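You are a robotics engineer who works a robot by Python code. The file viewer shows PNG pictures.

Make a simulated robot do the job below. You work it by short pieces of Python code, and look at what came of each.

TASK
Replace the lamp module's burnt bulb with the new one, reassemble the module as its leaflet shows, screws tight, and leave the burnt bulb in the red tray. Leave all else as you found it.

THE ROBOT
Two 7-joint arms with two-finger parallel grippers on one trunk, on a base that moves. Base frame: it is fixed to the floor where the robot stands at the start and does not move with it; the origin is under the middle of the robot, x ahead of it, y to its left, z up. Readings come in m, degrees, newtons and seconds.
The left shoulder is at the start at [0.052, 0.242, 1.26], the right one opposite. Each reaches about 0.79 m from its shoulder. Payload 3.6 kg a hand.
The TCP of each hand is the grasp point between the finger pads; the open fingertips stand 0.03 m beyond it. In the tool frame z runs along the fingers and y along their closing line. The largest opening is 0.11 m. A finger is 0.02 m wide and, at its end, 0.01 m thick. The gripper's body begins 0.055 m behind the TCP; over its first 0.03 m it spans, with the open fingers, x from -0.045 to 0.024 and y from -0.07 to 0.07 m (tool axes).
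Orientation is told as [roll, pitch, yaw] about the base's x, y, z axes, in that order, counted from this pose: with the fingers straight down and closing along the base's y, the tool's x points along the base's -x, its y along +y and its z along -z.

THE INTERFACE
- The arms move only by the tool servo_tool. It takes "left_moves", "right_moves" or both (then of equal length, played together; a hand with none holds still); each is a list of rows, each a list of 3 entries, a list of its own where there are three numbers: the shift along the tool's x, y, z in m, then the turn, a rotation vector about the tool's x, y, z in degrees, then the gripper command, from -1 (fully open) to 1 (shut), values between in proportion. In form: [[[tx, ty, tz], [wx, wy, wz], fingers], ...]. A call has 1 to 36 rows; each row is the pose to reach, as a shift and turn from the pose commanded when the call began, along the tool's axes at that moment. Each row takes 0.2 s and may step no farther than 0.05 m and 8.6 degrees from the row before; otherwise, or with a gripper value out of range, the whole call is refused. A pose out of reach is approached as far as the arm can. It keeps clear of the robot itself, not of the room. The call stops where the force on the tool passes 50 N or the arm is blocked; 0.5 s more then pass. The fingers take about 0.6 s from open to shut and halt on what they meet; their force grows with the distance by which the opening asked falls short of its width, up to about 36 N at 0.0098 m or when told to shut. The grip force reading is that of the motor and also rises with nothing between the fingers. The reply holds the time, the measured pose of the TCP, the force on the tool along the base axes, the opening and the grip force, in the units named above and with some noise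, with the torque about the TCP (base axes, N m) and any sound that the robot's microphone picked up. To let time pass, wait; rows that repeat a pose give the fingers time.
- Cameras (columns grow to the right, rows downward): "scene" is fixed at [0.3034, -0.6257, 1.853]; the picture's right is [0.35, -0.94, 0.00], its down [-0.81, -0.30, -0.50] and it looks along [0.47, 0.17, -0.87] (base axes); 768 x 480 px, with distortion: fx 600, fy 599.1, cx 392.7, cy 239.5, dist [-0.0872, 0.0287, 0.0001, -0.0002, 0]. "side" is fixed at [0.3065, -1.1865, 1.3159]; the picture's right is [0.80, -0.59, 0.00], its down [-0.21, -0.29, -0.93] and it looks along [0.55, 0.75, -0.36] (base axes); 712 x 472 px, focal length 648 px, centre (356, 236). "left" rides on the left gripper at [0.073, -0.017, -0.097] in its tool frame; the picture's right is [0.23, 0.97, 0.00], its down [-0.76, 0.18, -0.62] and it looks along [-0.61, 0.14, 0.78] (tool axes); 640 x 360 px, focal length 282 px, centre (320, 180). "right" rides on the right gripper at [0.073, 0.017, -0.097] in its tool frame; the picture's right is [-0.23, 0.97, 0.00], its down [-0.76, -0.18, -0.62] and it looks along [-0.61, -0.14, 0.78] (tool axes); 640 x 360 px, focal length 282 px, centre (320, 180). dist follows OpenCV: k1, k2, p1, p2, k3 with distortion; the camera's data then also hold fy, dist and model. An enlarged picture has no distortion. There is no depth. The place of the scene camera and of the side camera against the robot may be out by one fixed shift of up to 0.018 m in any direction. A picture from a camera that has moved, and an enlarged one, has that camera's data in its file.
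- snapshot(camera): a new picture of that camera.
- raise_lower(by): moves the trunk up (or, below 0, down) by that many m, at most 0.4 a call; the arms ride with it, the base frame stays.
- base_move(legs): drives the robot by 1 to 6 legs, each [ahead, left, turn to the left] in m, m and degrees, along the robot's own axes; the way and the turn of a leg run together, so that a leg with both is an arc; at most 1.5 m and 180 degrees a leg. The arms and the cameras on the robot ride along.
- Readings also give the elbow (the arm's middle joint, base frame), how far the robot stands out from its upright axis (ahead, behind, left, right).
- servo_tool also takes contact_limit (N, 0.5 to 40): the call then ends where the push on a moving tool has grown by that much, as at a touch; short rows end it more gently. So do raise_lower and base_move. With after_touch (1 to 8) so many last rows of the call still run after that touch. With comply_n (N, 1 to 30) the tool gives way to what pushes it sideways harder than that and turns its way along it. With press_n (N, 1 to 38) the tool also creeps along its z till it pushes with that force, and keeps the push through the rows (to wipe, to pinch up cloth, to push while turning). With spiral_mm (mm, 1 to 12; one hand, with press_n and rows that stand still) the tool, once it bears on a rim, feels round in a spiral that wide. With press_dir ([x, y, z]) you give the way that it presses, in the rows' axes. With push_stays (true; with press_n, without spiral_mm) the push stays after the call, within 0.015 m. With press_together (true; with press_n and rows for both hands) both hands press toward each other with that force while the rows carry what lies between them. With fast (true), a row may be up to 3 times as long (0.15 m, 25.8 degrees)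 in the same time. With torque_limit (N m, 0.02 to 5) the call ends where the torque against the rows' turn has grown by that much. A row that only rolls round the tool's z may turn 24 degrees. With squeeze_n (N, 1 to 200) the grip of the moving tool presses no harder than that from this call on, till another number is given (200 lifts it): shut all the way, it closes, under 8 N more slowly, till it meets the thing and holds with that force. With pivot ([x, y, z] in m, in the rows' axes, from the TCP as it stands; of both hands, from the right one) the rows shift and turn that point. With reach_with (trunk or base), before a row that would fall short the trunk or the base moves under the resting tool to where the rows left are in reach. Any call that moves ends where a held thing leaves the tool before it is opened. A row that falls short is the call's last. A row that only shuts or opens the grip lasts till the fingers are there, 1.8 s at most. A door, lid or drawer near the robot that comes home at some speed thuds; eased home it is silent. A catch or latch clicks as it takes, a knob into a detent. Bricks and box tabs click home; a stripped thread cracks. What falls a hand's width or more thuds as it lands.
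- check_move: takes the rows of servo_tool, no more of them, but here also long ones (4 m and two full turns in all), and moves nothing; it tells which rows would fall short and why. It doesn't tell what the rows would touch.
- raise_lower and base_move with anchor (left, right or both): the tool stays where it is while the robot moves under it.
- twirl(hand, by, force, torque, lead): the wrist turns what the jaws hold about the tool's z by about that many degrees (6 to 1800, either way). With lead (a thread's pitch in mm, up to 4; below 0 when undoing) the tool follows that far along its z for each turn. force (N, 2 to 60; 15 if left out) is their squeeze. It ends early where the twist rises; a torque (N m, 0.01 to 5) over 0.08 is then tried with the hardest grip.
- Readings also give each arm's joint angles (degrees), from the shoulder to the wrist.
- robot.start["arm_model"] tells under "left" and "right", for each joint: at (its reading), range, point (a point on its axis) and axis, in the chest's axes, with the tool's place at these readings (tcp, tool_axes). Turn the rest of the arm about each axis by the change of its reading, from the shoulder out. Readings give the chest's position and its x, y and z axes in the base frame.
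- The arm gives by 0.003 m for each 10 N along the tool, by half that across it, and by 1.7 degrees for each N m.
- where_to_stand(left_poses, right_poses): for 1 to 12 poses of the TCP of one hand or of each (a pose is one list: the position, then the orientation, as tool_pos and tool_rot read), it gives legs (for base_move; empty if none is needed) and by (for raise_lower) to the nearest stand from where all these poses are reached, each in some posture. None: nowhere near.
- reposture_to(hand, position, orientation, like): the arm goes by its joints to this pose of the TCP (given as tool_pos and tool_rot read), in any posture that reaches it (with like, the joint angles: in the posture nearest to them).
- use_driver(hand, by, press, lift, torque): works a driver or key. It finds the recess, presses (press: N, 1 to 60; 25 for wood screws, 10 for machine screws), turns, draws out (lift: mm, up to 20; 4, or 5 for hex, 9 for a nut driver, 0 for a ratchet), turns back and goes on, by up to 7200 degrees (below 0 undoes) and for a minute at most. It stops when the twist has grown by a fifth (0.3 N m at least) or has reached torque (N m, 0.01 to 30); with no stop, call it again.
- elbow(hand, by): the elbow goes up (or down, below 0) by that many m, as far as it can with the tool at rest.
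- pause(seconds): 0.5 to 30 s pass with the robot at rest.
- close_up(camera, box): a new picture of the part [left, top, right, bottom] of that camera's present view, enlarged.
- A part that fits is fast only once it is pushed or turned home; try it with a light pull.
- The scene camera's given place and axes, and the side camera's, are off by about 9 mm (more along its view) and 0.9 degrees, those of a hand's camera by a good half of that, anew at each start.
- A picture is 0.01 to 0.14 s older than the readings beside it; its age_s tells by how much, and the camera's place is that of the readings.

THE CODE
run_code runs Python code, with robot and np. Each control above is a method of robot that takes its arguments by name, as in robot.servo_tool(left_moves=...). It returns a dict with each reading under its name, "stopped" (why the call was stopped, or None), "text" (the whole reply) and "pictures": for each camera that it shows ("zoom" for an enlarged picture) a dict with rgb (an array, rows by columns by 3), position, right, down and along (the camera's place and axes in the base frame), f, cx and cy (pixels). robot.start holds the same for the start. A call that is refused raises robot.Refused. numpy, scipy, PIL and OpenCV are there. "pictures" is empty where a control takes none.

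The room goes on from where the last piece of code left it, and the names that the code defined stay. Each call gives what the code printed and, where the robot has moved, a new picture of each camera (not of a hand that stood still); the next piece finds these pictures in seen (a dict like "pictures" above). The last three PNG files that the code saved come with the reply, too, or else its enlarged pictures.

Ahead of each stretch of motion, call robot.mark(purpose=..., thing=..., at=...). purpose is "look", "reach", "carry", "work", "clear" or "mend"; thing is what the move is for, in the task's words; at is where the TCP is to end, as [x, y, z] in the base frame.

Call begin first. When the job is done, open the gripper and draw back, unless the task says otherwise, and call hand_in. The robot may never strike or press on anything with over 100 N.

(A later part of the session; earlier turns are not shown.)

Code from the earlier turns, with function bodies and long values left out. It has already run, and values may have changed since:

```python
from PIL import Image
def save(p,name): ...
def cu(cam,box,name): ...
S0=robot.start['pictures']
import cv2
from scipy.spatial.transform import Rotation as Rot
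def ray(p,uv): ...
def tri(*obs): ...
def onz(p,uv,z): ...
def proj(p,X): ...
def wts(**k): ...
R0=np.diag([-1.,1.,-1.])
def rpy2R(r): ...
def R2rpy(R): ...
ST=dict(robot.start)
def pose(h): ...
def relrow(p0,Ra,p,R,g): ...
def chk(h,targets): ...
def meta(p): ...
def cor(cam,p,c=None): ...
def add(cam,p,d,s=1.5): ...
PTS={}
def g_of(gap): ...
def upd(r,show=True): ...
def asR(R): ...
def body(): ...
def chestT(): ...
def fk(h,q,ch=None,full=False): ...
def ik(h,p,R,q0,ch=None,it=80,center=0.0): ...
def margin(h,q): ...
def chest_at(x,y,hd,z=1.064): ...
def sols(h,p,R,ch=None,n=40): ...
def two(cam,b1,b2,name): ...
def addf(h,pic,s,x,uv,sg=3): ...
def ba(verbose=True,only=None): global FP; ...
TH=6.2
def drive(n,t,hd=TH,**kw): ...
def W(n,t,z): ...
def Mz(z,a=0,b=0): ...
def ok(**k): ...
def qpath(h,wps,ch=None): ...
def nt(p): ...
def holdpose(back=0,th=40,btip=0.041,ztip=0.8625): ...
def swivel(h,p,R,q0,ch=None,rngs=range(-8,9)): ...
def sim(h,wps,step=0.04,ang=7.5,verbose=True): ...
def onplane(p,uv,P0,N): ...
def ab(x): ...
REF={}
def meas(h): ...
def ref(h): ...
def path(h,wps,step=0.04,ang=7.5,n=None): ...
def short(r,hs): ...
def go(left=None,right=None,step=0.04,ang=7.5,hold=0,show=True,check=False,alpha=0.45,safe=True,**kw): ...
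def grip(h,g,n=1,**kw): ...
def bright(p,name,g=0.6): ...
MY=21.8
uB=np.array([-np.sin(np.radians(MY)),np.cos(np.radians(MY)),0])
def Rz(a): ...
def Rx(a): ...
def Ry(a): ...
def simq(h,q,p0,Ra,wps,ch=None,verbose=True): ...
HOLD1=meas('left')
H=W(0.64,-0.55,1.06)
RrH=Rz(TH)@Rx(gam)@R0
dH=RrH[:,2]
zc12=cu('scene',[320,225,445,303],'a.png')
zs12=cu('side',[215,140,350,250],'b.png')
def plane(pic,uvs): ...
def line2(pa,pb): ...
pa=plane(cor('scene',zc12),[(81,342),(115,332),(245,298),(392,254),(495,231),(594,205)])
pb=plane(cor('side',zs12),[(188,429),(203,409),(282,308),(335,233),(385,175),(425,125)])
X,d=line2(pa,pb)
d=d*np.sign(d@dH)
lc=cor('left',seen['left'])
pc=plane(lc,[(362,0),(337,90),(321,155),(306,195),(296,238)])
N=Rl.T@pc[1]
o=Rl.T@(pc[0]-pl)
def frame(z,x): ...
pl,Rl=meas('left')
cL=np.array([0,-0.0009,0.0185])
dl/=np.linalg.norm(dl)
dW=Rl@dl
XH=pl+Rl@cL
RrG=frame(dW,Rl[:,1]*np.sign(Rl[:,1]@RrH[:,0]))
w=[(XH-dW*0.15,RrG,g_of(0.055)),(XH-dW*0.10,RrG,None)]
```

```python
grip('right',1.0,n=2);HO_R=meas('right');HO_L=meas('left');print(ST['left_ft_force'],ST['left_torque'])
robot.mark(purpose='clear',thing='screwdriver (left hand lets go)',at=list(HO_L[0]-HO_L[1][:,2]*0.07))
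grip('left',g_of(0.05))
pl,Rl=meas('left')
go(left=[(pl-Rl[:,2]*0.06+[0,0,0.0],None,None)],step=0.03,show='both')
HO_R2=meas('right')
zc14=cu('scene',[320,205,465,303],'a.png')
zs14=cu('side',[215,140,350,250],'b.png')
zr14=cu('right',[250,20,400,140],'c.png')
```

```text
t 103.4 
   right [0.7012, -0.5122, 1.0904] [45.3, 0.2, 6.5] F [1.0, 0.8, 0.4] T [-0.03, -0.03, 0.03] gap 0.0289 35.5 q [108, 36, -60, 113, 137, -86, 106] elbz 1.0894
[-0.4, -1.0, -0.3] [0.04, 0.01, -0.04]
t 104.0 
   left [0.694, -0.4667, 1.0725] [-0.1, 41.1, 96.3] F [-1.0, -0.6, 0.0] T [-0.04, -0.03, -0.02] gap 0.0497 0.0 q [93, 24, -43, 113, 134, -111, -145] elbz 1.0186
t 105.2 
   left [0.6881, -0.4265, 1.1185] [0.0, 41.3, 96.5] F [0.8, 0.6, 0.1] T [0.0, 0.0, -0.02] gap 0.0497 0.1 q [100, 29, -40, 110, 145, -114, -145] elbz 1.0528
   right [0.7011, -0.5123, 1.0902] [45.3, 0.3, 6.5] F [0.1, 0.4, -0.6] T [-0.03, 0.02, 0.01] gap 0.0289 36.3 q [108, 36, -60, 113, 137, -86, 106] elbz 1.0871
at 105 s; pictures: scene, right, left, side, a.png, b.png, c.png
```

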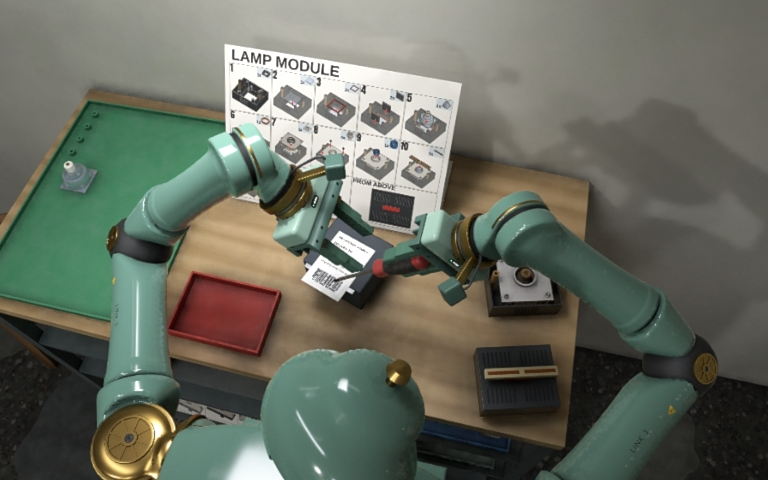

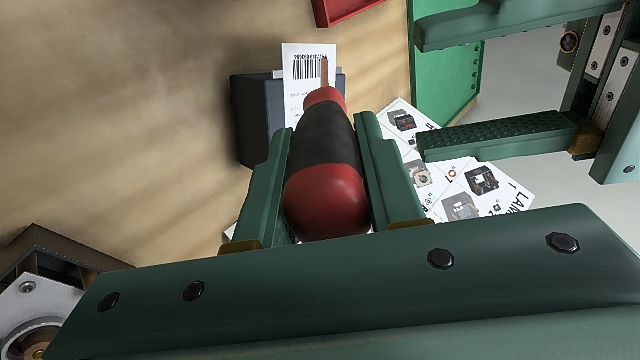

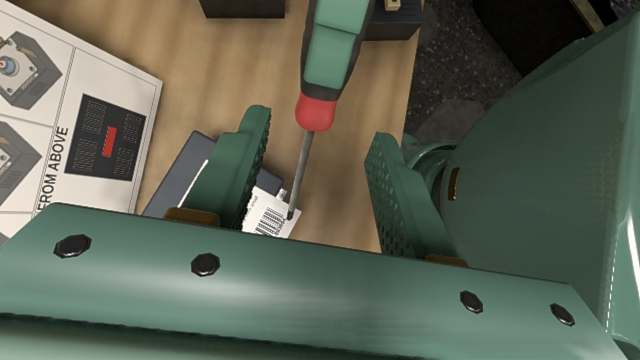

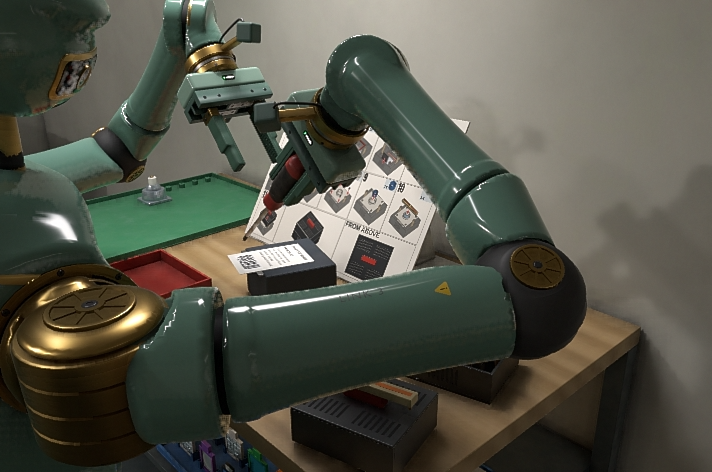

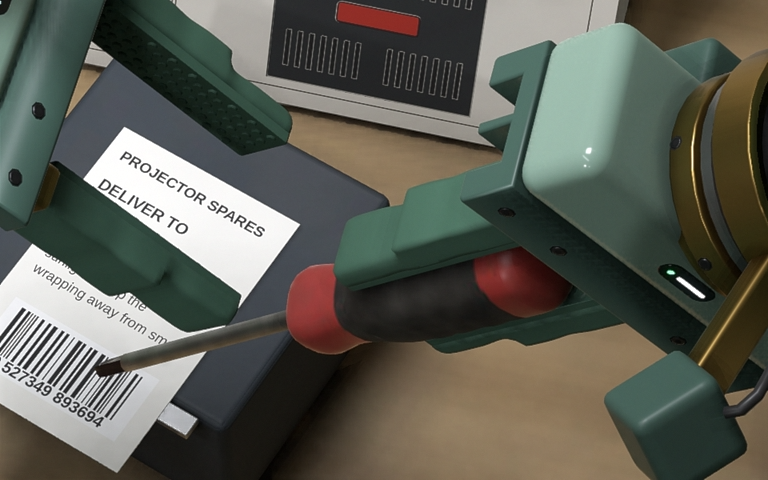

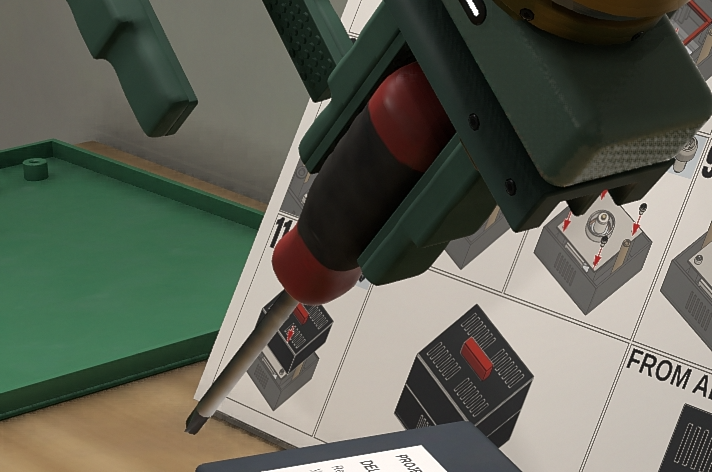

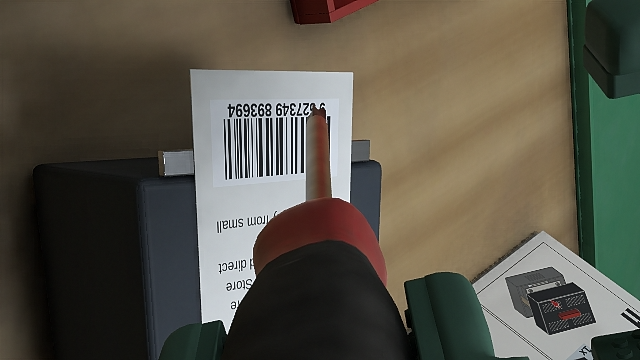

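```python
zl14=cu('left',[235,170,360,240],'a.png')
zr15=cu('right',[270,35,377,95],'b.png')
zs15=cu('side',[220,215,320,285],'c.png')
```

```text
at 105 s; pictures: a.png, b.png, c.png
```

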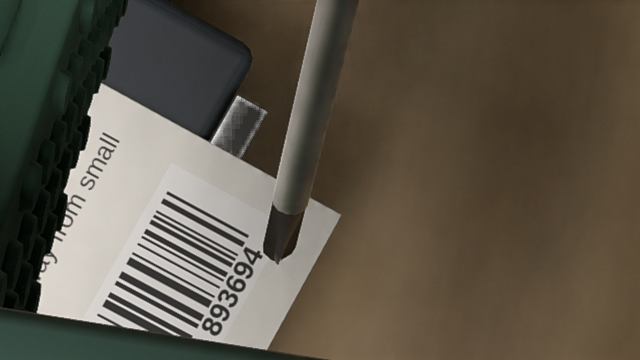

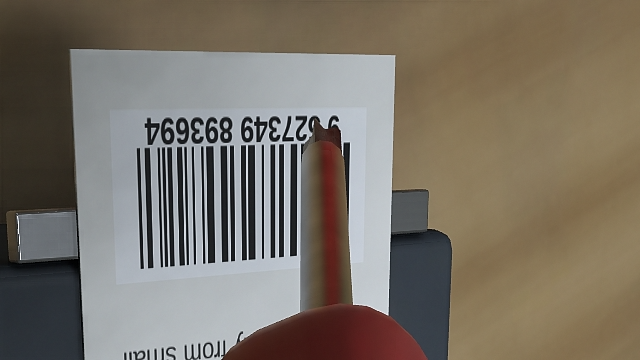

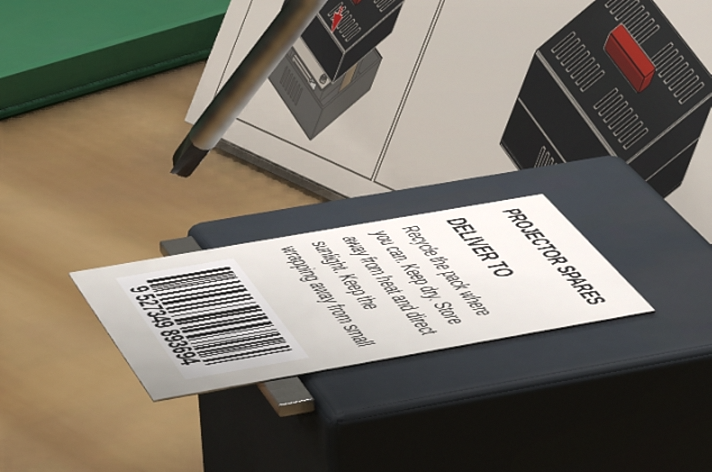

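```python
add('left',zl14,{'lab1':(340,214),'dtip':(277.5,262)},2)
add('right',zr15,{'lab1':(70,49),'lab2':(395,55),'dtip':(326,125)},2)
add('side',zs15,{'lab1':(155,401),'lab2':(69,273),'lab3':(655,311),'lab4':(545,194),'dtip':(179,174)},2)
add('scene',zc14,{'lab1':(117,472),'lab3':(299,225),'lab4':(125,127),'dtip':(96,371)},1.5)
ba(only=('lab','dtip','oS'))
pr,Rr=HO_R2;TIP=Rr.T@(PTS['dtip']-pr);print('TIP',TIP)
M0=np.array([PTS[k] for k in('oSFL','oSFR','oSBR','oSBL')]).mean(0)[:2];print(M0)
pl,Rl=meas('left');ph,Rh=HOLD1
wl=[(W(0.62,-0.47,1.10),Rz(TH)@Rx(-15)@Rz(130)@R0,None),(W(0.63,-0.46,1.06),[0,0,-170],None),(W(0.65,-0.52,1.04),[0,-12,-110],-1),(ph+[0,0,0.125]+0.03*uB,Rh,-1)]
sim('left',wl)
qq=simq('left',ST['left_joint angles'],pl,Rl,[(w[0],w[1]) for w in wl]+[(ph,Rh)])
for yw in(22,52,82,112):
    simq('right',ST['right_joint angles'],*meas('right'),[(W(0.70,-0.70,1.12),Rz(TH)@Rx(20)@Rz((yw-6)/2)@R0),(Mz(1.10,-0.036,-0.036),[0,0,yw]),(Mz(1.08,0.036,0.036),[0,0,yw])])
```

```text
scene [ 0.9 -5.2 17.5] [0.08 0.57 0.7 ] sd [2.6 3.7 1.7]
side [-5.4 -2.4 -1.2] [-0.58  0.01  0.42] sd [1.9 3.1 2. ]
left [0.9 0.8 5.9] [ 0.32 -0.43 -0.44] sd [0.4 0.6 1. ]
right [-2.5  1.5  2.3] [ 0.22 -0.01 -0.08] sd [0.5 0.7 0.7]
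FP [0.0098 0.0012 0.03  ] [-0.1  0.1  0.1  0.1  0.4  0.1  0.2  0.1  1.1 -0.7  0.1 -0.3  0.2  0.7]
dtip [ 0.685  -0.3917  0.9717] [0.5 0.6 0.8] maxres 2.0
lab1 [ 0.6719 -0.4008  0.9249] [0.5 0.6 0.9] maxres 0.6
lab2 [ 0.6884 -0.3263  0.925 ] [0.7 1.5 1.2] maxres 0.5
lab3 [ 0.7829 -0.4255  0.9249] [0.7 0.8 0.9] maxres 0.2
lab4 [ 0.7998 -0.3517  0.925 ] [0.8 0.8 1. ] maxres 0.4
oSBL [ 0.8545 -0.6378  0.9015] [0.8 0.7 1.6] maxres 0.3
oSBR [ 0.8816 -0.7052  0.9007] [0.7 0.7 1.9] maxres 0.8
oSFL [ 0.7875 -0.6647  0.9031] [0.9 0.8 1.4] maxres 0.7
oSFR [ 0.8145 -0.7317  0.902 ] [0.5 0.5 1.5] maxres 0.8
oSlv [ 0.8347 -0.685   0.9176] [0.6 0.8 1.7] maxres 1.1
TIP [0.0017 0.0013 0.1698]
[ 0.8345 -0.6848]
sim left min elbow [ 0.588 -0.173  1.063] end elbow [ 0.589 -0.278  1.197] margin 4 err 0.0000 q [ 134.   12. -112.   95.  124.  -28.    7.]
   left [ 0.62 -0.47  1.1 ] q [ 125.   34.  -69.  109.  160. -121. -104.] elb [ 0.57 -0.16  1.16] minz 1.07 m 4 e 0.000
   left [ 0.63 -0.46  1.06] q [ 139.   30.  -93.  108.  160. -115.  -60.] elb [ 0.55 -0.18  1.22] minz 1.07 m 4 e 0.000
   left [ 0.65 -0.52  1.04] q [ 143.   23. -105.  101.  159.  -92.  -19.] elb [ 0.55 -0.22  1.23] minz 1.07 m 4 e 0.000
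   left [ 0.731 -0.681  1.006] q [ 134.   12. -112.   95.  124.  -28.    7.] elb [ 0.59 -0.28  1.2 ] minz 1.07 m 4 e 0.000
   left [ 0.739 -0.71   0.881] q [ 125.    1. -125.   89.  109.  -10.    9.] elb [ 0.61 -0.33  1.15] minz 1.07 m 4 e 0.000
   right [ 0.7  -0.7   1.12] q [ 125.   38.  -73.   92.  162. -124.  100.] elb [ 0.55 -0.97  1.16] minz 1.10 m 2 e 0.000
   right [ 0.731 -0.815  1.1  ] q [ 146.   42. -108.   86.  164. -127.   72.] elb [ 0.51 -0.99  1.22] minz 1.10 m 0 e 0.004
   right [ 0.781 -0.727  1.08 ] q [ 139.   25. -106.   72.  160. -122.   71.] elb [ 0.56 -0.91  1.21] minz 1.10 m 0 e 0.004
   right [ 0.7  -0.7   1.12] q [ 123.   38.  -69.   92.  162. -127.   88.] elb [ 0.56 -0.97  1.15] minz 1.10 m 2 e 0.000
   right [ 0.731 -0.815  1.1  ] q [ 146.   42. -108.   86.  164. -127.   42.] elb [ 0.51 -0.99  1.22] minz 1.10 m 0 e 0.006
   right [ 0.781 -0.727  1.08 ] q [ 139.   25. -106.   72.  160. -122.   41.] elb [ 0.56 -0.91  1.21] minz 1.10 m 0 e 0.006
   right [ 0.7  -0.7   1.12] q [ 121.   37.  -66.   92.  162. -131.   76.] elb [ 0.56 -0.97  1.14] minz 1.09 m 2 e 0.000
   right [ 0.731 -0.815  1.1  ] q [ 146.   42. -108.   86.  164. -127.   12.] elb [ 0.51 -0.99  1.22] minz 1.09 m 0 e 0.011
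   right [ 0.781 -0.727  1.08 ] q [ 139.   25. -106.   72.  160. -122.   11.] elb [ 0.56 -0.91  1.21] minz 1.09 m 0 e 0.011
   right [ 0.7  -0.7   1.12] q [ 118.   36.  -62.   92.  163. -134.   64.] elb [ 0.57 -0.96  1.13] minz 1.09 m 1 e 0.000
   right [ 0.731 -0.815  1.1  ] q [ 146.   42. -108.   86.  164. -127.  -18.] elb [ 0.51 -0.99  1.22] minz 1.09 m 0 e 0.014
   right [ 0.781 -0.727  1.08 ] q [ 139.   25. -106.   72.  160. -122.  -19.] elb [ 0.56 -0.91  1.21] minz 1.09 m 0 e 0.014
at 105 s; pictures: none, as the robot has not moved
```

```python
def best(h,p,R,q0,ch):
    q,e=ik(h,p,R,q0,ch,center=25,it=120);return q,e
x,y,hd=ST['robot x, y, heading'];print(ST['chest position'])
for z in(1.067,1.12,1.16,1.2):
    ch=chest_at(x,y,hd,z);print('trunk',z)
    for a,b in[(-.036,-.036),(.036,.036)]:
        q,e=best('right',Mz(1.085,a,b),[0,0,60],[125,30,-90,80,150,-125,40],ch);print('  R',q.round(0),'m %.0f e %.3f'%(margin('right',q),e),fk('right',q,ch,True)[2][3][2].round(2))
    q,e=ik('left',*HOLD1,[115,5,-115,85,99,-25,17],ch);print('  L',q.round(0),'e %.3f'%e,nt(fk('left',q,ch,True)[2][3]).round(2))
```

```text
[0.3493, -0.5234, 1.0665]
trunk 1.067
  R [ 140.   43. -101.   87.  161. -130.   38.] m 3 e 0.000 1.2
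  R [ 133.   25.  -95.   70.  159. -132.   40.] m 5 e 0.000 1.19
  L [ 116.    6. -113.   89.   97.  -22.   18.] e 0.000 [ 0.62 -0.31  1.11]
trunk 1.12
  R [ 128.   44.  -98.   88.  151. -124.   35.] m 13 e 0.000 1.22
  R [ 122.   25.  -92.   71.  149. -127.   37.] m 15 e 0.000 1.21
  L [ 105.    4. -114.   81.   99.  -20.    8.] e 0.000 [ 0.6  -0.32  1.11]
trunk 1.16
  R [ 119.   44.  -95.   88.  144. -121.   32.] m 20 e 0.000 1.23
  R [ 114.   25.  -89.   70.  142. -124.   35.] m 22 e 0.000 1.22
  L [  96.    3. -113.   73.  105.  -20.   -5.] e 0.000 [ 0.59 -0.33  1.12]
trunk 1.2
  R [ 109.   43.  -92.   87.  137. -118.   30.] m 27 e 0.000 1.24
  R [ 105.   24.  -86.   68.  135. -121.   32.] m 29 e 0.000 1.23
  L [  85.    1. -108.   63.  110.  -23.  -18.] e 0.000 [ 0.56 -0.34  1.11]
at 105 s; pictures: none, as the robot has not moved
```

```python
def scr(k):
    a,b={'FL':(-.036,.036),'FR':(-.036,-.036),'BR':(.036,-.036),'BL':(.036,.036)}[k];return Mz(0.9030,a,b)
RD=rpy2R([0,0,MY+90])
def tcp_for(tip,R=None): return np.array(tip)-(RD if R is None else R)@TIP
robot.mark(purpose='carry',thing='screwdriver to the first screw',at=list(tcp_for(scr('FR')+[0,0,0.03])))
upd(robot.raise_lower(by=0.08),False);body();short(ST,['left','right']);REF.clear()
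ph,Rh=HOLD1
wl=[(W(0.61,-0.44,1.16),Rz(TH)@Rx(-15)@Rz(130)@R0,None),(W(0.62,-0.45,1.10),[0,0,-170],None),(W(0.65,-0.52,1.05),[0,-12,-110],-1),(ph+[0,0,0.10]+0.02*uB,Rh,-1)]
wr=[(W(0.68,-0.72,1.17),Rz(TH)@Rx(25)@Rz(35)@R0,None),(tcp_for(scr('FR')+[0,0,0.07]),[0,0,95],None),(tcp_for(scr('FR')+[0,0,0.03]),RD,None)]
sim('left',wl);sim('right',wr);print(ok(left=wl,right=wr))
```

```text
base [0.2506, -0.5352, 6.0] chest [0.3167, -0.5273, 1.1488] [[0.9769, 0.1071, -0.1847], [-0.109, 0.994, -0.0001], [0.1836, 0.0202, 0.9828]] out [0.508, 0.313, 0.45, 0.476] [-0.262, 0.501]
t 106.8 
   left [0.6898, -0.4278, 1.1964] [0.3, 41.1, 96.5] F [1.8, -0.2, 0.4] T [-0.01, -0.03, -0.03] gap 0.0497 0.0 q [94, 28, -43, 103, 144, -115, -152] elbz 1.1402
   right [0.7012, -0.5113, 1.1696] [45.2, 0.5, 6.6] F [-0.3, 0.3, -0.9] T [-0.04, 0.0, -0.01] gap 0.0289 36.1 q [107, 36, -68, 106, 139, -82, 97] elbz 1.1833
sim left min elbow [ 0.558 -0.178  1.144] end elbow [ 0.588 -0.291  1.172] margin 7 err 0.0000 q [ 107.   10. -106.   85.  106.  -30.    7.]
sim right min elbow [ 0.533 -0.98   1.163] end elbow [ 0.533 -0.98   1.163] margin 0 err 0.0000 q [ 102.   40.  -64.   86.  159. -160.   11.]
CHECK: left hand would fall short: row 29, 30, 31 (row 29: joint 7 at its end (1 is at the shoulder); short by 0.013 m and 172.0 degrees; another posture of the arm reaches the last pose; with reach_with the robot looks for a place from which the rows are in reach)
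False
at 107 s; pictures: scene, right, left, side
```

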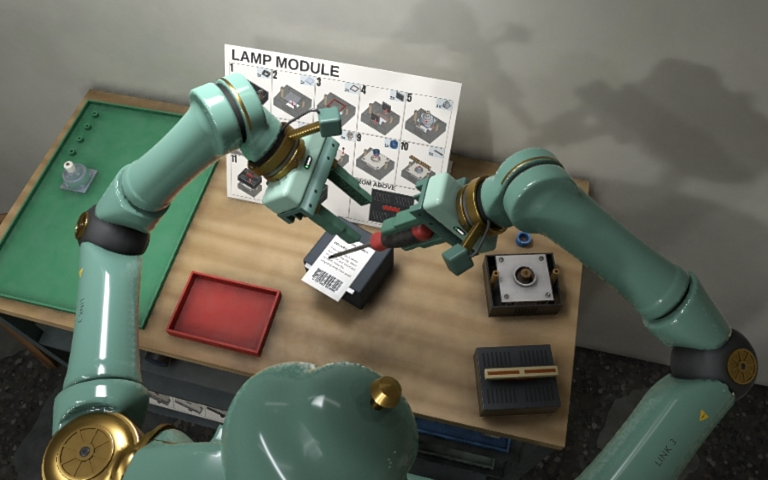

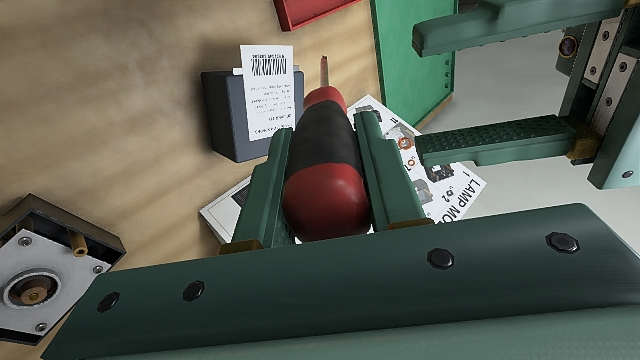

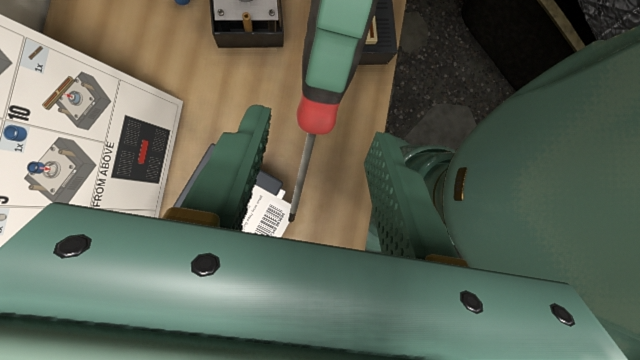

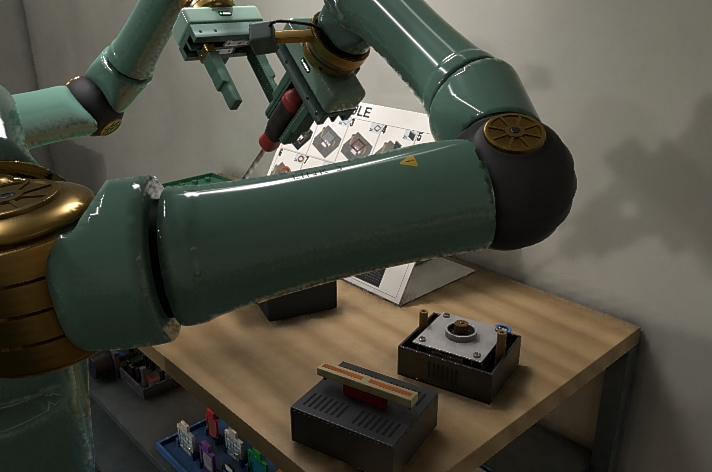

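```python
zs16=cu('side',[395,295,525,385],'a.png')
zc16=cu('scene',[465,235,585,325],'b.png')
wl1=[(W(0.61,-0.44,1.16),Rz(TH)@Rx(-15)@Rz(130)@R0,None),(W(0.62,-0.45,1.10),[0,0,-170],g_of(0.08))]
wr1=[(W(0.68,-0.70,1.15),Rz(TH)@Rx(25)@Rz(15)@R0,None),(tcp_for(scr('FR')+[0,0,0.05]),[0,0,50],None)]
sim('left',wl1);sim('right',wr1)
if ok(left=wl1,right=wr1):
    go(left=wl1,right=wr1)
    wl2=[(W(0.65,-0.52,1.05),[0,-12,-110],-1),(ph+[0,0,0.06]+0.008*uB,Rh,-1)]
    wr2=[(tcp_for(scr('FR')+[0,0,0.03]),RD,None)]
    sim('left',wl2);sim('right',wr2)
```

```text
sim left min elbow [ 0.558 -0.177  1.144] end elbow [ 0.531 -0.176  1.264] margin 7 err 0.0000 q [ 126.   32.  -93.  109.  151. -114.  -62.]
sim right min elbow [ 0.538 -0.968  1.189] end elbow [ 0.522 -0.985  1.209] margin 8 err 0.0000 q [ 114.   41.  -79.   84.  154. -143.   58.]
t 110.8 
   left [0.6657, -0.3785, 1.1027] [0.0, 0.4, -170.0] F [0.4, 0.4, -0.3] T [0.02, -0.03, -0.01] gap 0.0803 0.0 q [126, 32, -92, 109, 151, -114, -61] elbz 1.2639
   right [0.8154, -0.7301, 1.1239] [0.1, -0.2, 50.1] F [-0.4, 0.1, -0.5] T [0.02, 0.03, -0.01] gap 0.0289 36.0 q [116, 41, -82, 84, 154, -139, 54] elbz 1.2153
sim left min elbow [ 0.59  -0.304  1.143] end elbow [ 0.59  -0.304  1.143] margin 13 err 0.0000 q [ 102.    7. -106.   81.  102.  -28.    5.]
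sim right min elbow [ 0.532 -0.981  1.167] end elbow [ 0.532 -0.981  1.167] margin 6 err 0.0000 q [ 103.   41.  -66.   86.  158. -156.    8.]
at 111 s; pictures: scene, right, left, side, a.png, b.png
```

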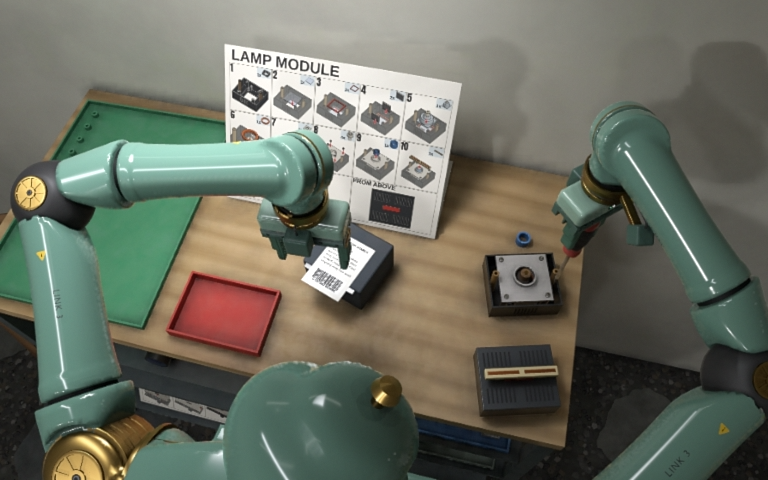

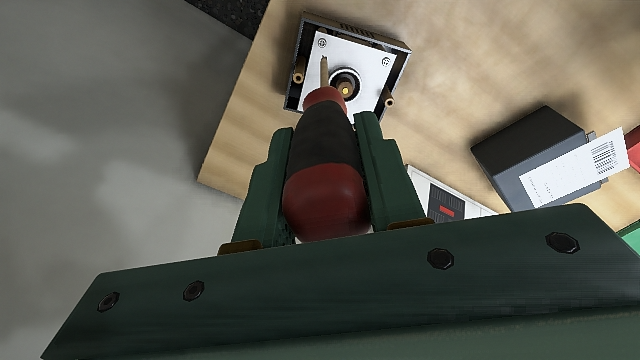

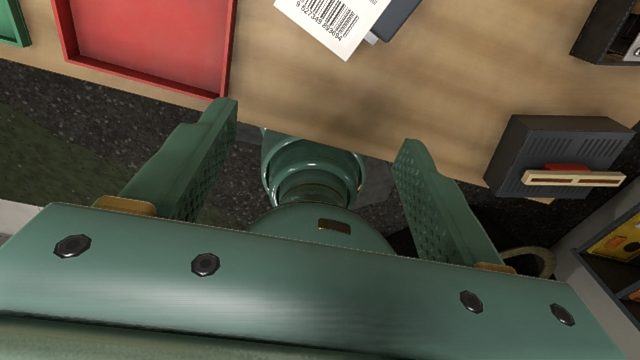

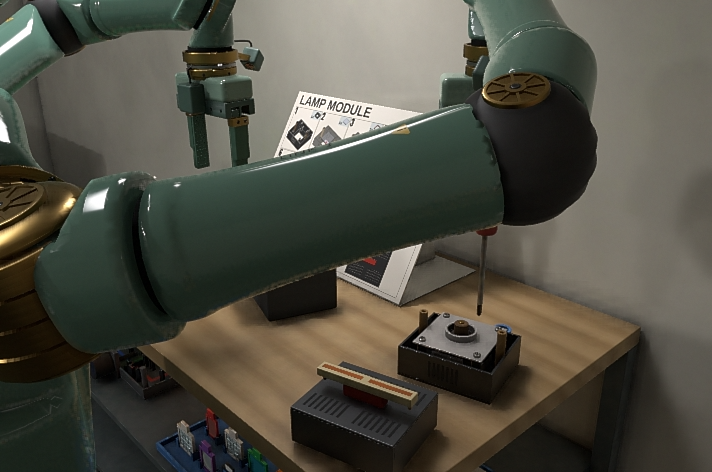

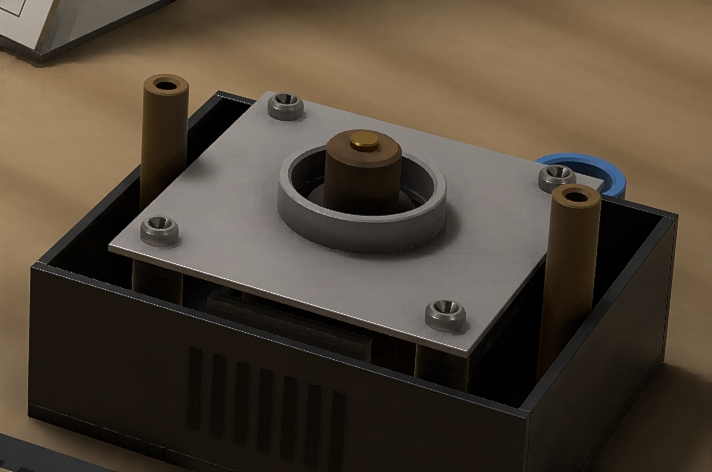

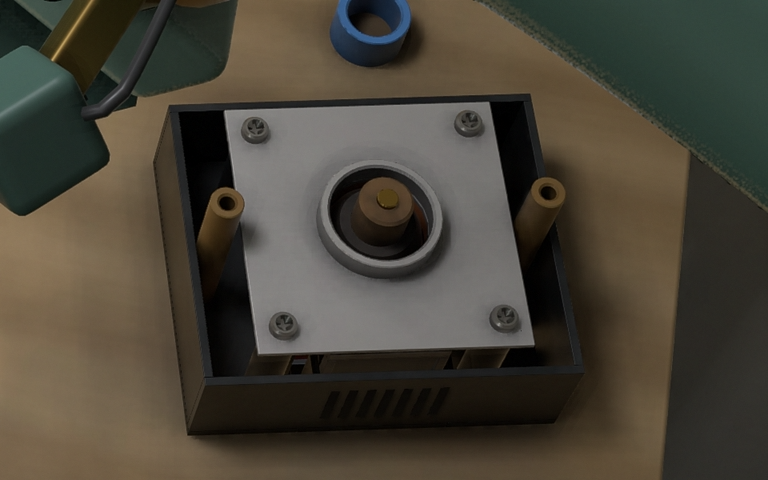

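```python
add('side',zs16,{'oSFL':(160,224),'oSFR':(446,307),'oSBR':(557,172),'oSBL':(285,100),'oPoL':(166,84),'oPoR':(577,194),'oCon':(364,138),'oPFL':(108,246),'oPFR':(467,353),'oPBL':(268,91),'oHFL':(32,266),'oHFR':(528,417),'oHBR':(678,214),'oHBL':(218,91)},2)
ba(only='zz')
M0=np.array([PTS[k] for k in('oSFL','oSFR','oSBR','oSBL')]).mean(0)[:2];print(M0)
for n in sorted(PTS):
    if n[0]=='o' and n[1] in 'SCPH': print(n,ab(PTS[n]))
print('TIP',HO_R2[1].T@(PTS['dtip']-HO_R2[0]))
RD=rpy2R([0,0,50]);ph,Rh=HOLD1;print('hold',ab(ph))
robot.mark(purpose='reach',thing='lamp module base',at=list(ph))
go(left=[(W(0.65,-0.52,1.05),[0,-12,-110],-1),(ph+[0,0,0.11]+0.025*uB,Rh,-1),(ph+[0,0,0.05]+0.003*uB,Rh,-1)])
print(ab(meas('left')[0])-ab(ph))
```

```text
scene [ 0.5 -5.2 17.3] [0.09 0.6  0.68] sd [2.4 3.6 1.6]
side [-5.  -2.6 -1.5] [-0.6  -0.01  0.45] sd [1.7 3.  1.8]
left [0.9 0.8 5.9] [ 0.33 -0.44 -0.44] sd [0.4 0.6 0.9]
right [-2.4  1.5  2.3] [ 0.2  -0.02 -0.08] sd [0.5 0.6 0.6]
FP [0.0098 0.0012 0.0299] [-0.1  0.1  0.2  0.1  0.4  0.1  0.2  0.1  1.1 -0.8  0.1 -0.3  0.2  0.6]
[ 0.8343 -0.6848]
oCol [-0.0001 -0.0005  0.9064]
oCon [0.0001 0.0002 0.9191]
oHBL [0.0519 0.0619 0.8909]
oHBR [ 0.052  -0.0619  0.8909]
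oHFL [-0.0517  0.0623  0.8914]
oHFR [-0.0515 -0.0621  0.8913]
oPBL [0.0455 0.0451 0.8985]
oPBR [ 0.0443 -0.0449  0.9008]
oPFL [-0.0448  0.0455  0.8986]
oPFR [-0.0454 -0.0449  0.8988]
oPoL [0.0001 0.0527 0.9193]
oPoR [-0.0001 -0.0524  0.9194]
oSBL [0.036  0.0362 0.9026]
oSBR [ 0.0357 -0.0364  0.9028]
oSFL [-0.0358  0.0361  0.9029]
oSFR [-0.0358 -0.036   0.9028]
oSlv [ 0.0002 -0.0002  0.9182]
TIP [0.0016 0.0013 0.1698]
hold [0.0006 0.0636 0.8807]
t 115.0 
   left [0.8098, -0.6236, 0.9314] [0.2, -49.5, -68.1] F [0.7, 0.2, 0.3] T [0.03, 0.01, 0.02] gap 0.1101 0.2 q [100, 5, -107, 79, 102, -27, 4] elbz 1.1386
[-0.0006  0.0024  0.0507]
at 115 s; pictures: scene, left, side
```

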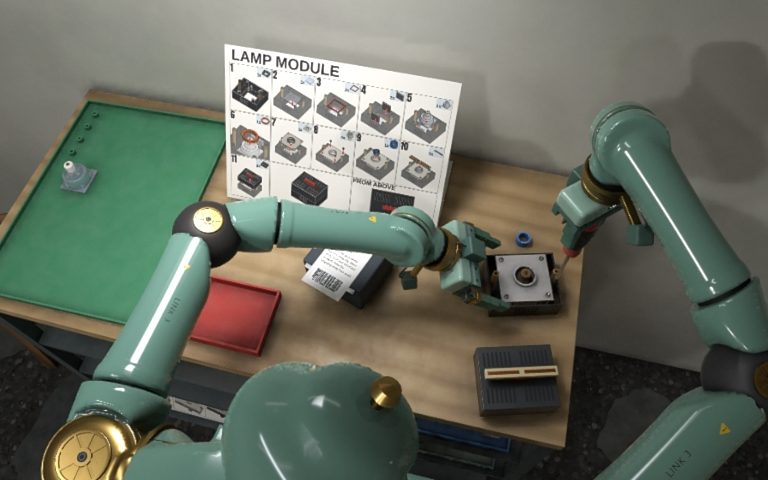

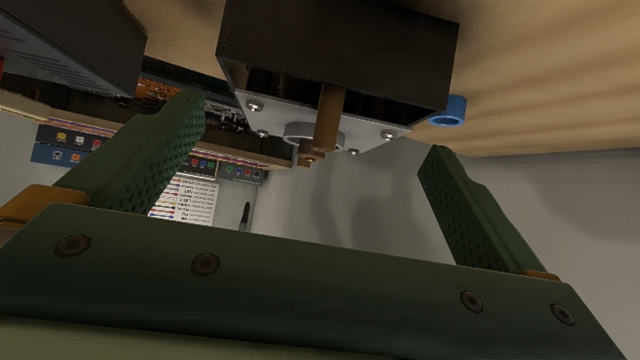

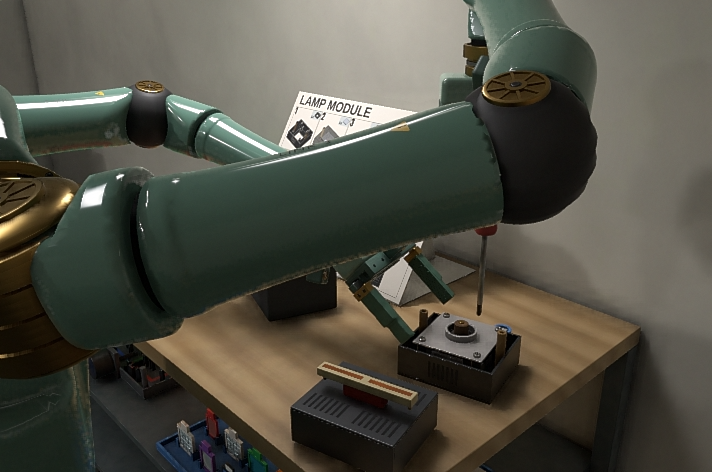

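```python
HP=Mz(0.883,0.0003,0.0625)
go(left=[(HP,Rh,-1)],right=[(tcp_for(scr('FR')+[0,0,0.007]),RD,None)],step=0.006,contact_limit=4)
robot.mark(purpose='work',thing='lamp module base (hold it)',at=list(HP))
grip('left',1.0);HOLD2=meas('left')
def tipnow():
    p,R=meas('right');return p+R@TIP
def look(k,names=('a.png','b.png','c.png'),P=None):
    P=scr(k) if P is None else P;out={}
    for cam,nm,(w,h) in zip(('side','scene','right'),names,((60,40),(64,40),(107,60))):
        pic=S0[cam] if cam!='right' else robot.snapshot(camera='right')['pictures']['right']
        u,v=proj(cor(cam,pic),P+[0,0,0.004]);box=[int(u-w/2),int(max(0,v-h/2)),int(u+w/2),int(max(0,v-h/2)+h)]
        z=robot.close_up(camera=cam,box=box)['pictures']['zoom'];out[cam]=z
        im=(255*(z['rgb']/255.)**0.75).astype(np.uint8).copy();zc=cor(cam,z)
        a=proj(zc,tipnow());b=proj(zc,P);print(cam,'tip',a.round(0),'head',b.round(0))
        cv2.drawMarker(im,tuple(int(round(x)) for x in a),(255,0,0),cv2.MARKER_CROSS,9,1);cv2.drawMarker(im,tuple(int(round(x)) for x in b),(0,255,0),cv2.MARKER_CROSS,9,1)
        Image.fromarray(im).save(nm)
    return out
print('tip-head',tipnow()-scr('FR'))
Z=look('FR')
```

```text
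t 117.5 
   left [0.8119, -0.6267, 0.8826] [0.2, -49.5, -68.2] F [0.5, -0.2, 0.9] T [0.03, 0.02, 0.0] gap 0.1101 0.0 q [95, 3, -108, 74, 100, -24, 0] elbz 1.1055
   right [0.8168, -0.7331, 1.0812] [0.1, -0.1, 50.0] F [-0.3, 0.0, -1.0] T [0.03, -0.02, -0.02] gap 0.0289 36.0 q [109, 43, -80, 88, 146, -134, 52] elbz 1.189
t 118.1 
   left [0.8121, -0.6271, 0.8828] [0.2, -49.5, -68.2] F [-0.8, 0.1, -0.4] T [-0.05, -0.13, -0.07] gap 0.1039 35.7 q [95, 3, -108, 74, 100, -24, 0] elbz 1.1043
tip-head [ 0.0005 -0.0014  0.0084]
side tip [377. 210.] head [358. 278.]
scene tip [407. 232.] head [383. 256.]
right tip [313. 186.] head [322. 174.]
at 118 s; pictures: scene, right, left, side, a.png, b.png, c.png
```

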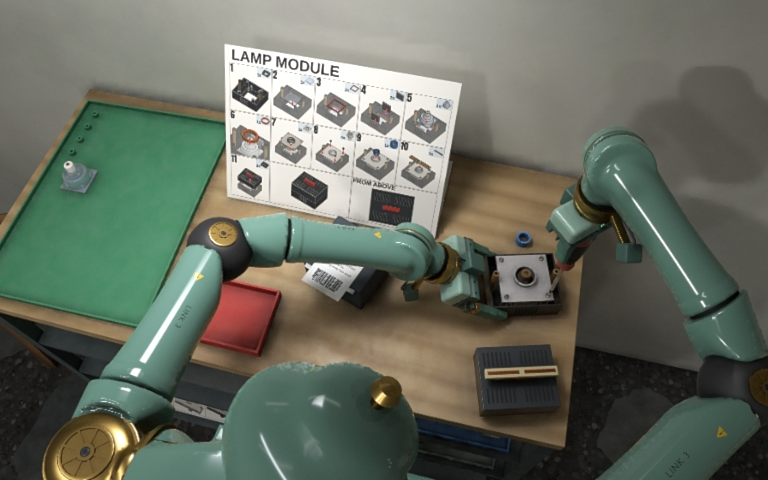

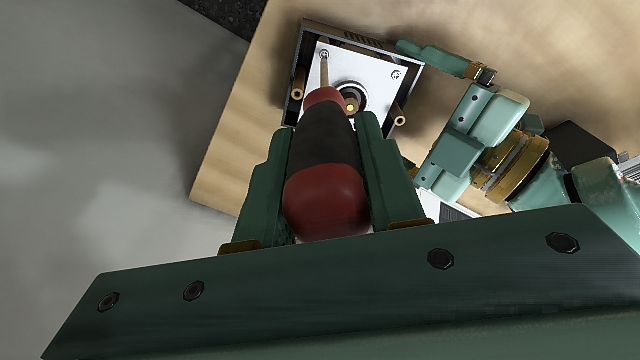

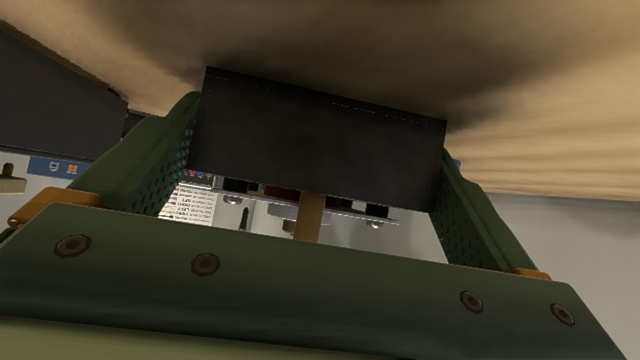

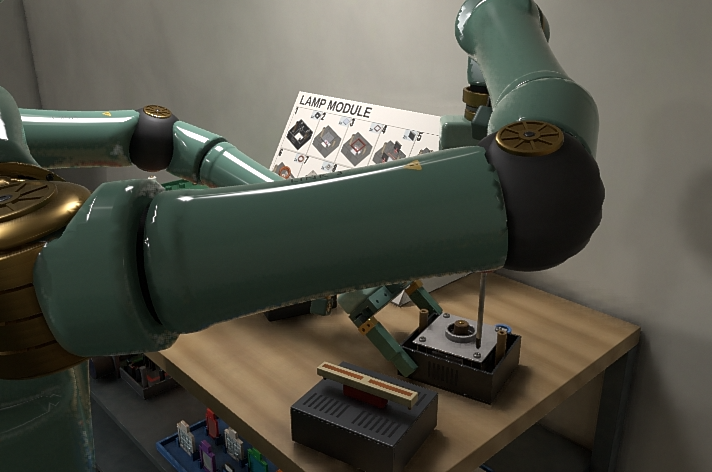

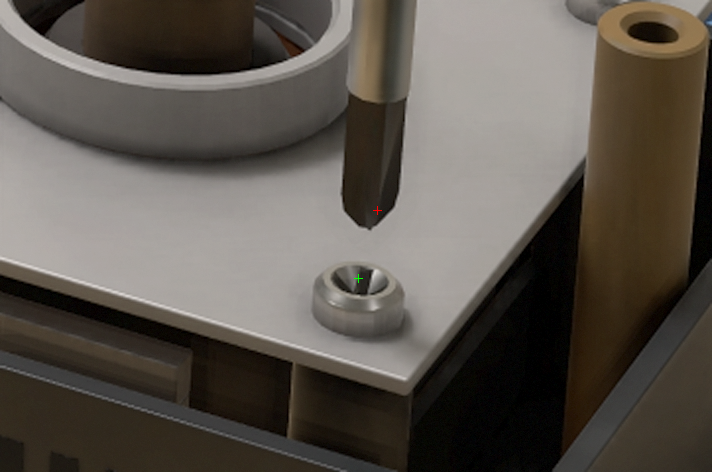

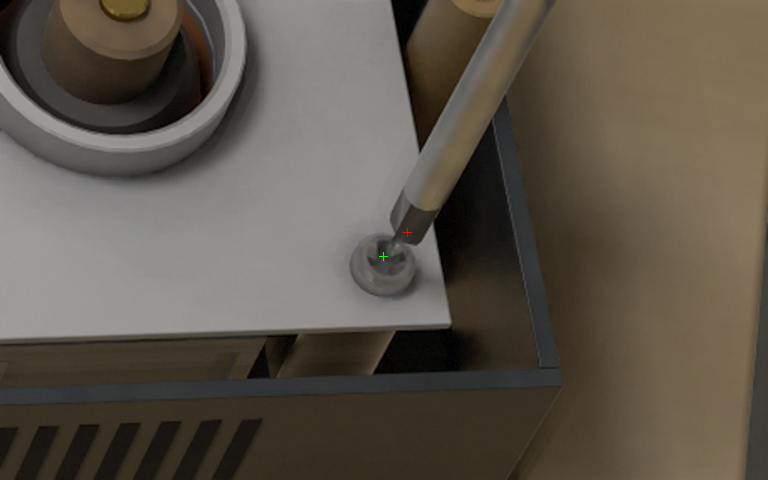

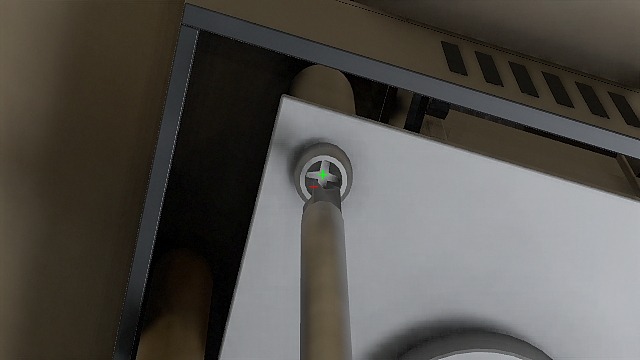

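```python
zz={c:cor(c,Z[c]) for c in Z}
T,e=tri((zz['side'],(369,229)),(zz['scene'],(398,241)),(zz['right'],(322,186)));Hd,e2=tri((zz['side'],(361,278)),(zz['scene'],(386,256)),(zz['right'],(324,176)))
print(T-Hd,e,e2,Hd-scr('FR'))
p,R=meas('right');print('TIP',R.T@(T-p),'rel',R.T@(T-Hd+scr('FR')-p))
```

```text
[ 0.0001 -0.0004  0.0058] [0.0003, 0.0003, 0.0005] [0.0002, 0.0003, 0.0005] [ 0.0001 -0.      0.0001]
TIP [0.0012 0.0022 0.1722] rel [0.0012 0.0023 0.1724]
at 118 s; pictures: none, as the robot has not moved
```

```python
TIP=np.array([0.0012,0.0022,0.1723])
robot.mark(purpose='work',thing='front right screw (undo)',at=list(meas('right')[0]))
r=robot.use_driver(hand='right',by=-1440,press=10,lift=4);upd(r,False);short(r,['left','right']);REF.clear()
print('tip-head',tipnow()-scr('FR'))
Z=look('FR')
```

```text
t 177.5 
   left [0.8124, -0.6279, 0.8839] [0.2, -49.5, -68.1] F [-0.2, 0.3, -0.3] T [0.03, 0.0, 0.03] gap 0.1039 35.8 q [94, 3, -108, 74, 101, -24, 0] elbz 1.1061
   right [0.813, -0.7317, 1.0784] [-0.1, -0.4, -105.8] F [-0.2, 0.5, -0.3] T [0.04, 0.01, 0.01] gap 0.0289 35.9 q [96, 40, -61, 88, 154, -158, -132] elbz 1.1413
  > turned: -978.0
tip-head [ 0.0006 -0.0006  0.0031]
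side tip [368. 252.] head [358. 278.]
scene tip [393. 245.] head [383. 256.]
right tip [326. 186.] head [320. 178.]
at 178 s; pictures: scene, right, side, a.png, b.png, c.png
```

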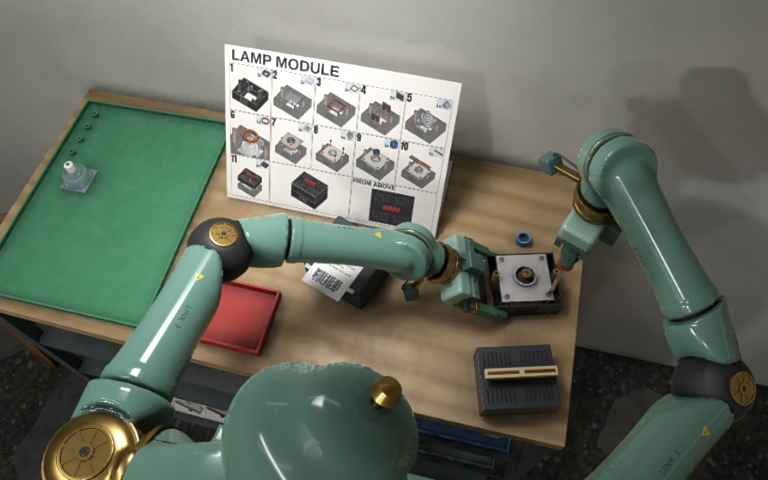

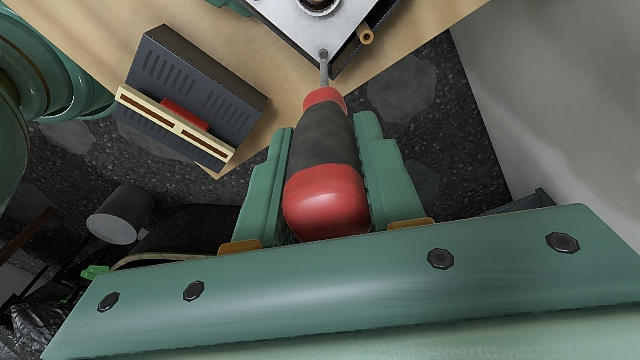

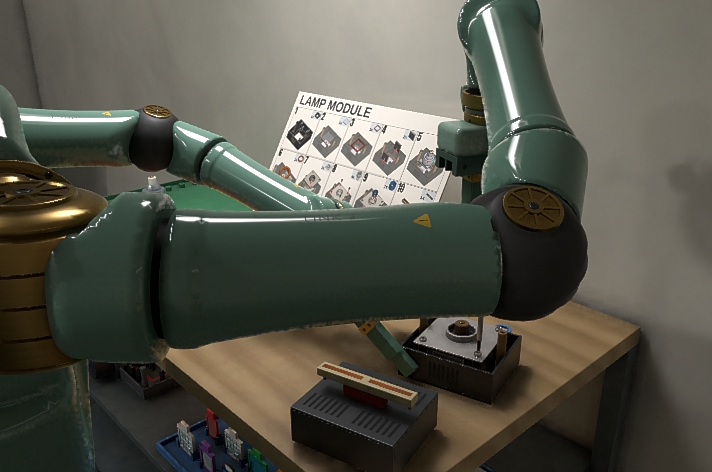

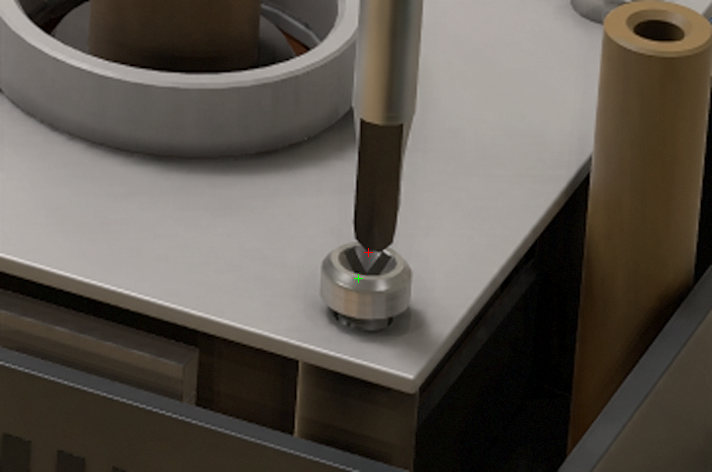

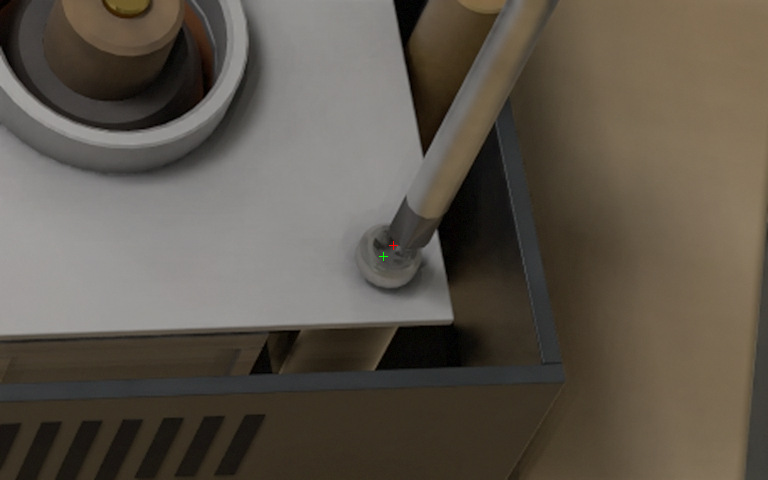

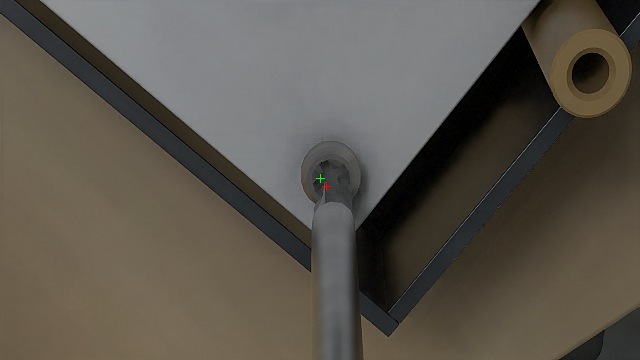

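```python
a,_=tri((cor('side',Z['side']),(367,260)),(cor('scene',Z['scene']),(391,247)));print('head now',a-scr('FR'))
M0=M0+np.array([0.0004,-0.0005])
def to_screw(k,h=0.006,yaw=None):
    global RD
    yw=R2rpy(meas('right')[1])[2] if yaw is None else yaw
    RD=rpy2R([0,0,yw]);t0=tipnow();P=scr(k)
    robot.mark(purpose='reach',thing='screw '+k,at=list(tcp_for(P+[0,0,h])))
    w=[(tcp_for([t0[0],t0[1],0.922]),RD,None),(tcp_for([P[0],P[1],0.922]),RD,None),(tcp_for(P+[0,0,h]),RD,None)]
    go(right=w,step=0.015)
    e=tipnow()-P
    if np.hypot(*e[:2])>0.0013:
        REF['right']=meas('right');go(right=[(tcp_for(P+[0,0,h]),RD,None)]);e=tipnow()-P
    print('tip-head',e)
to_screw('BR');Z=look('BR')
```

```text
head now [ 0.0007 -0.0004  0.0021]
t 179.5 
   right [0.8817, -0.7076, 1.0808] [0.1, 0.3, -105.8] F [-0.6, 0.3, -1.5] T [0.01, -0.01, -0.02] gap 0.0289 36.2 q [101, 28, -65, 64, 139, -147, -154] elbz 1.1674
t 180.2 
   right [0.879, -0.7055, 1.0825] [0.1, -0.2, -105.8] F [0.1, -0.1, -1.4] T [-0.01, -0.03, -0.01] gap 0.0289 35.7 q [101, 28, -66, 65, 140, -147, -153] elbz 1.1695
tip-head [ 0.     -0.0002  0.0072]
side tip [361. 211.] head [354. 269.]
scene tip [392. 236.] head [380. 259.]
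right tip [322. 189.] head [320. 175.]
at 180 s; pictures: scene, right, side, a.png, b.png, c.png
```

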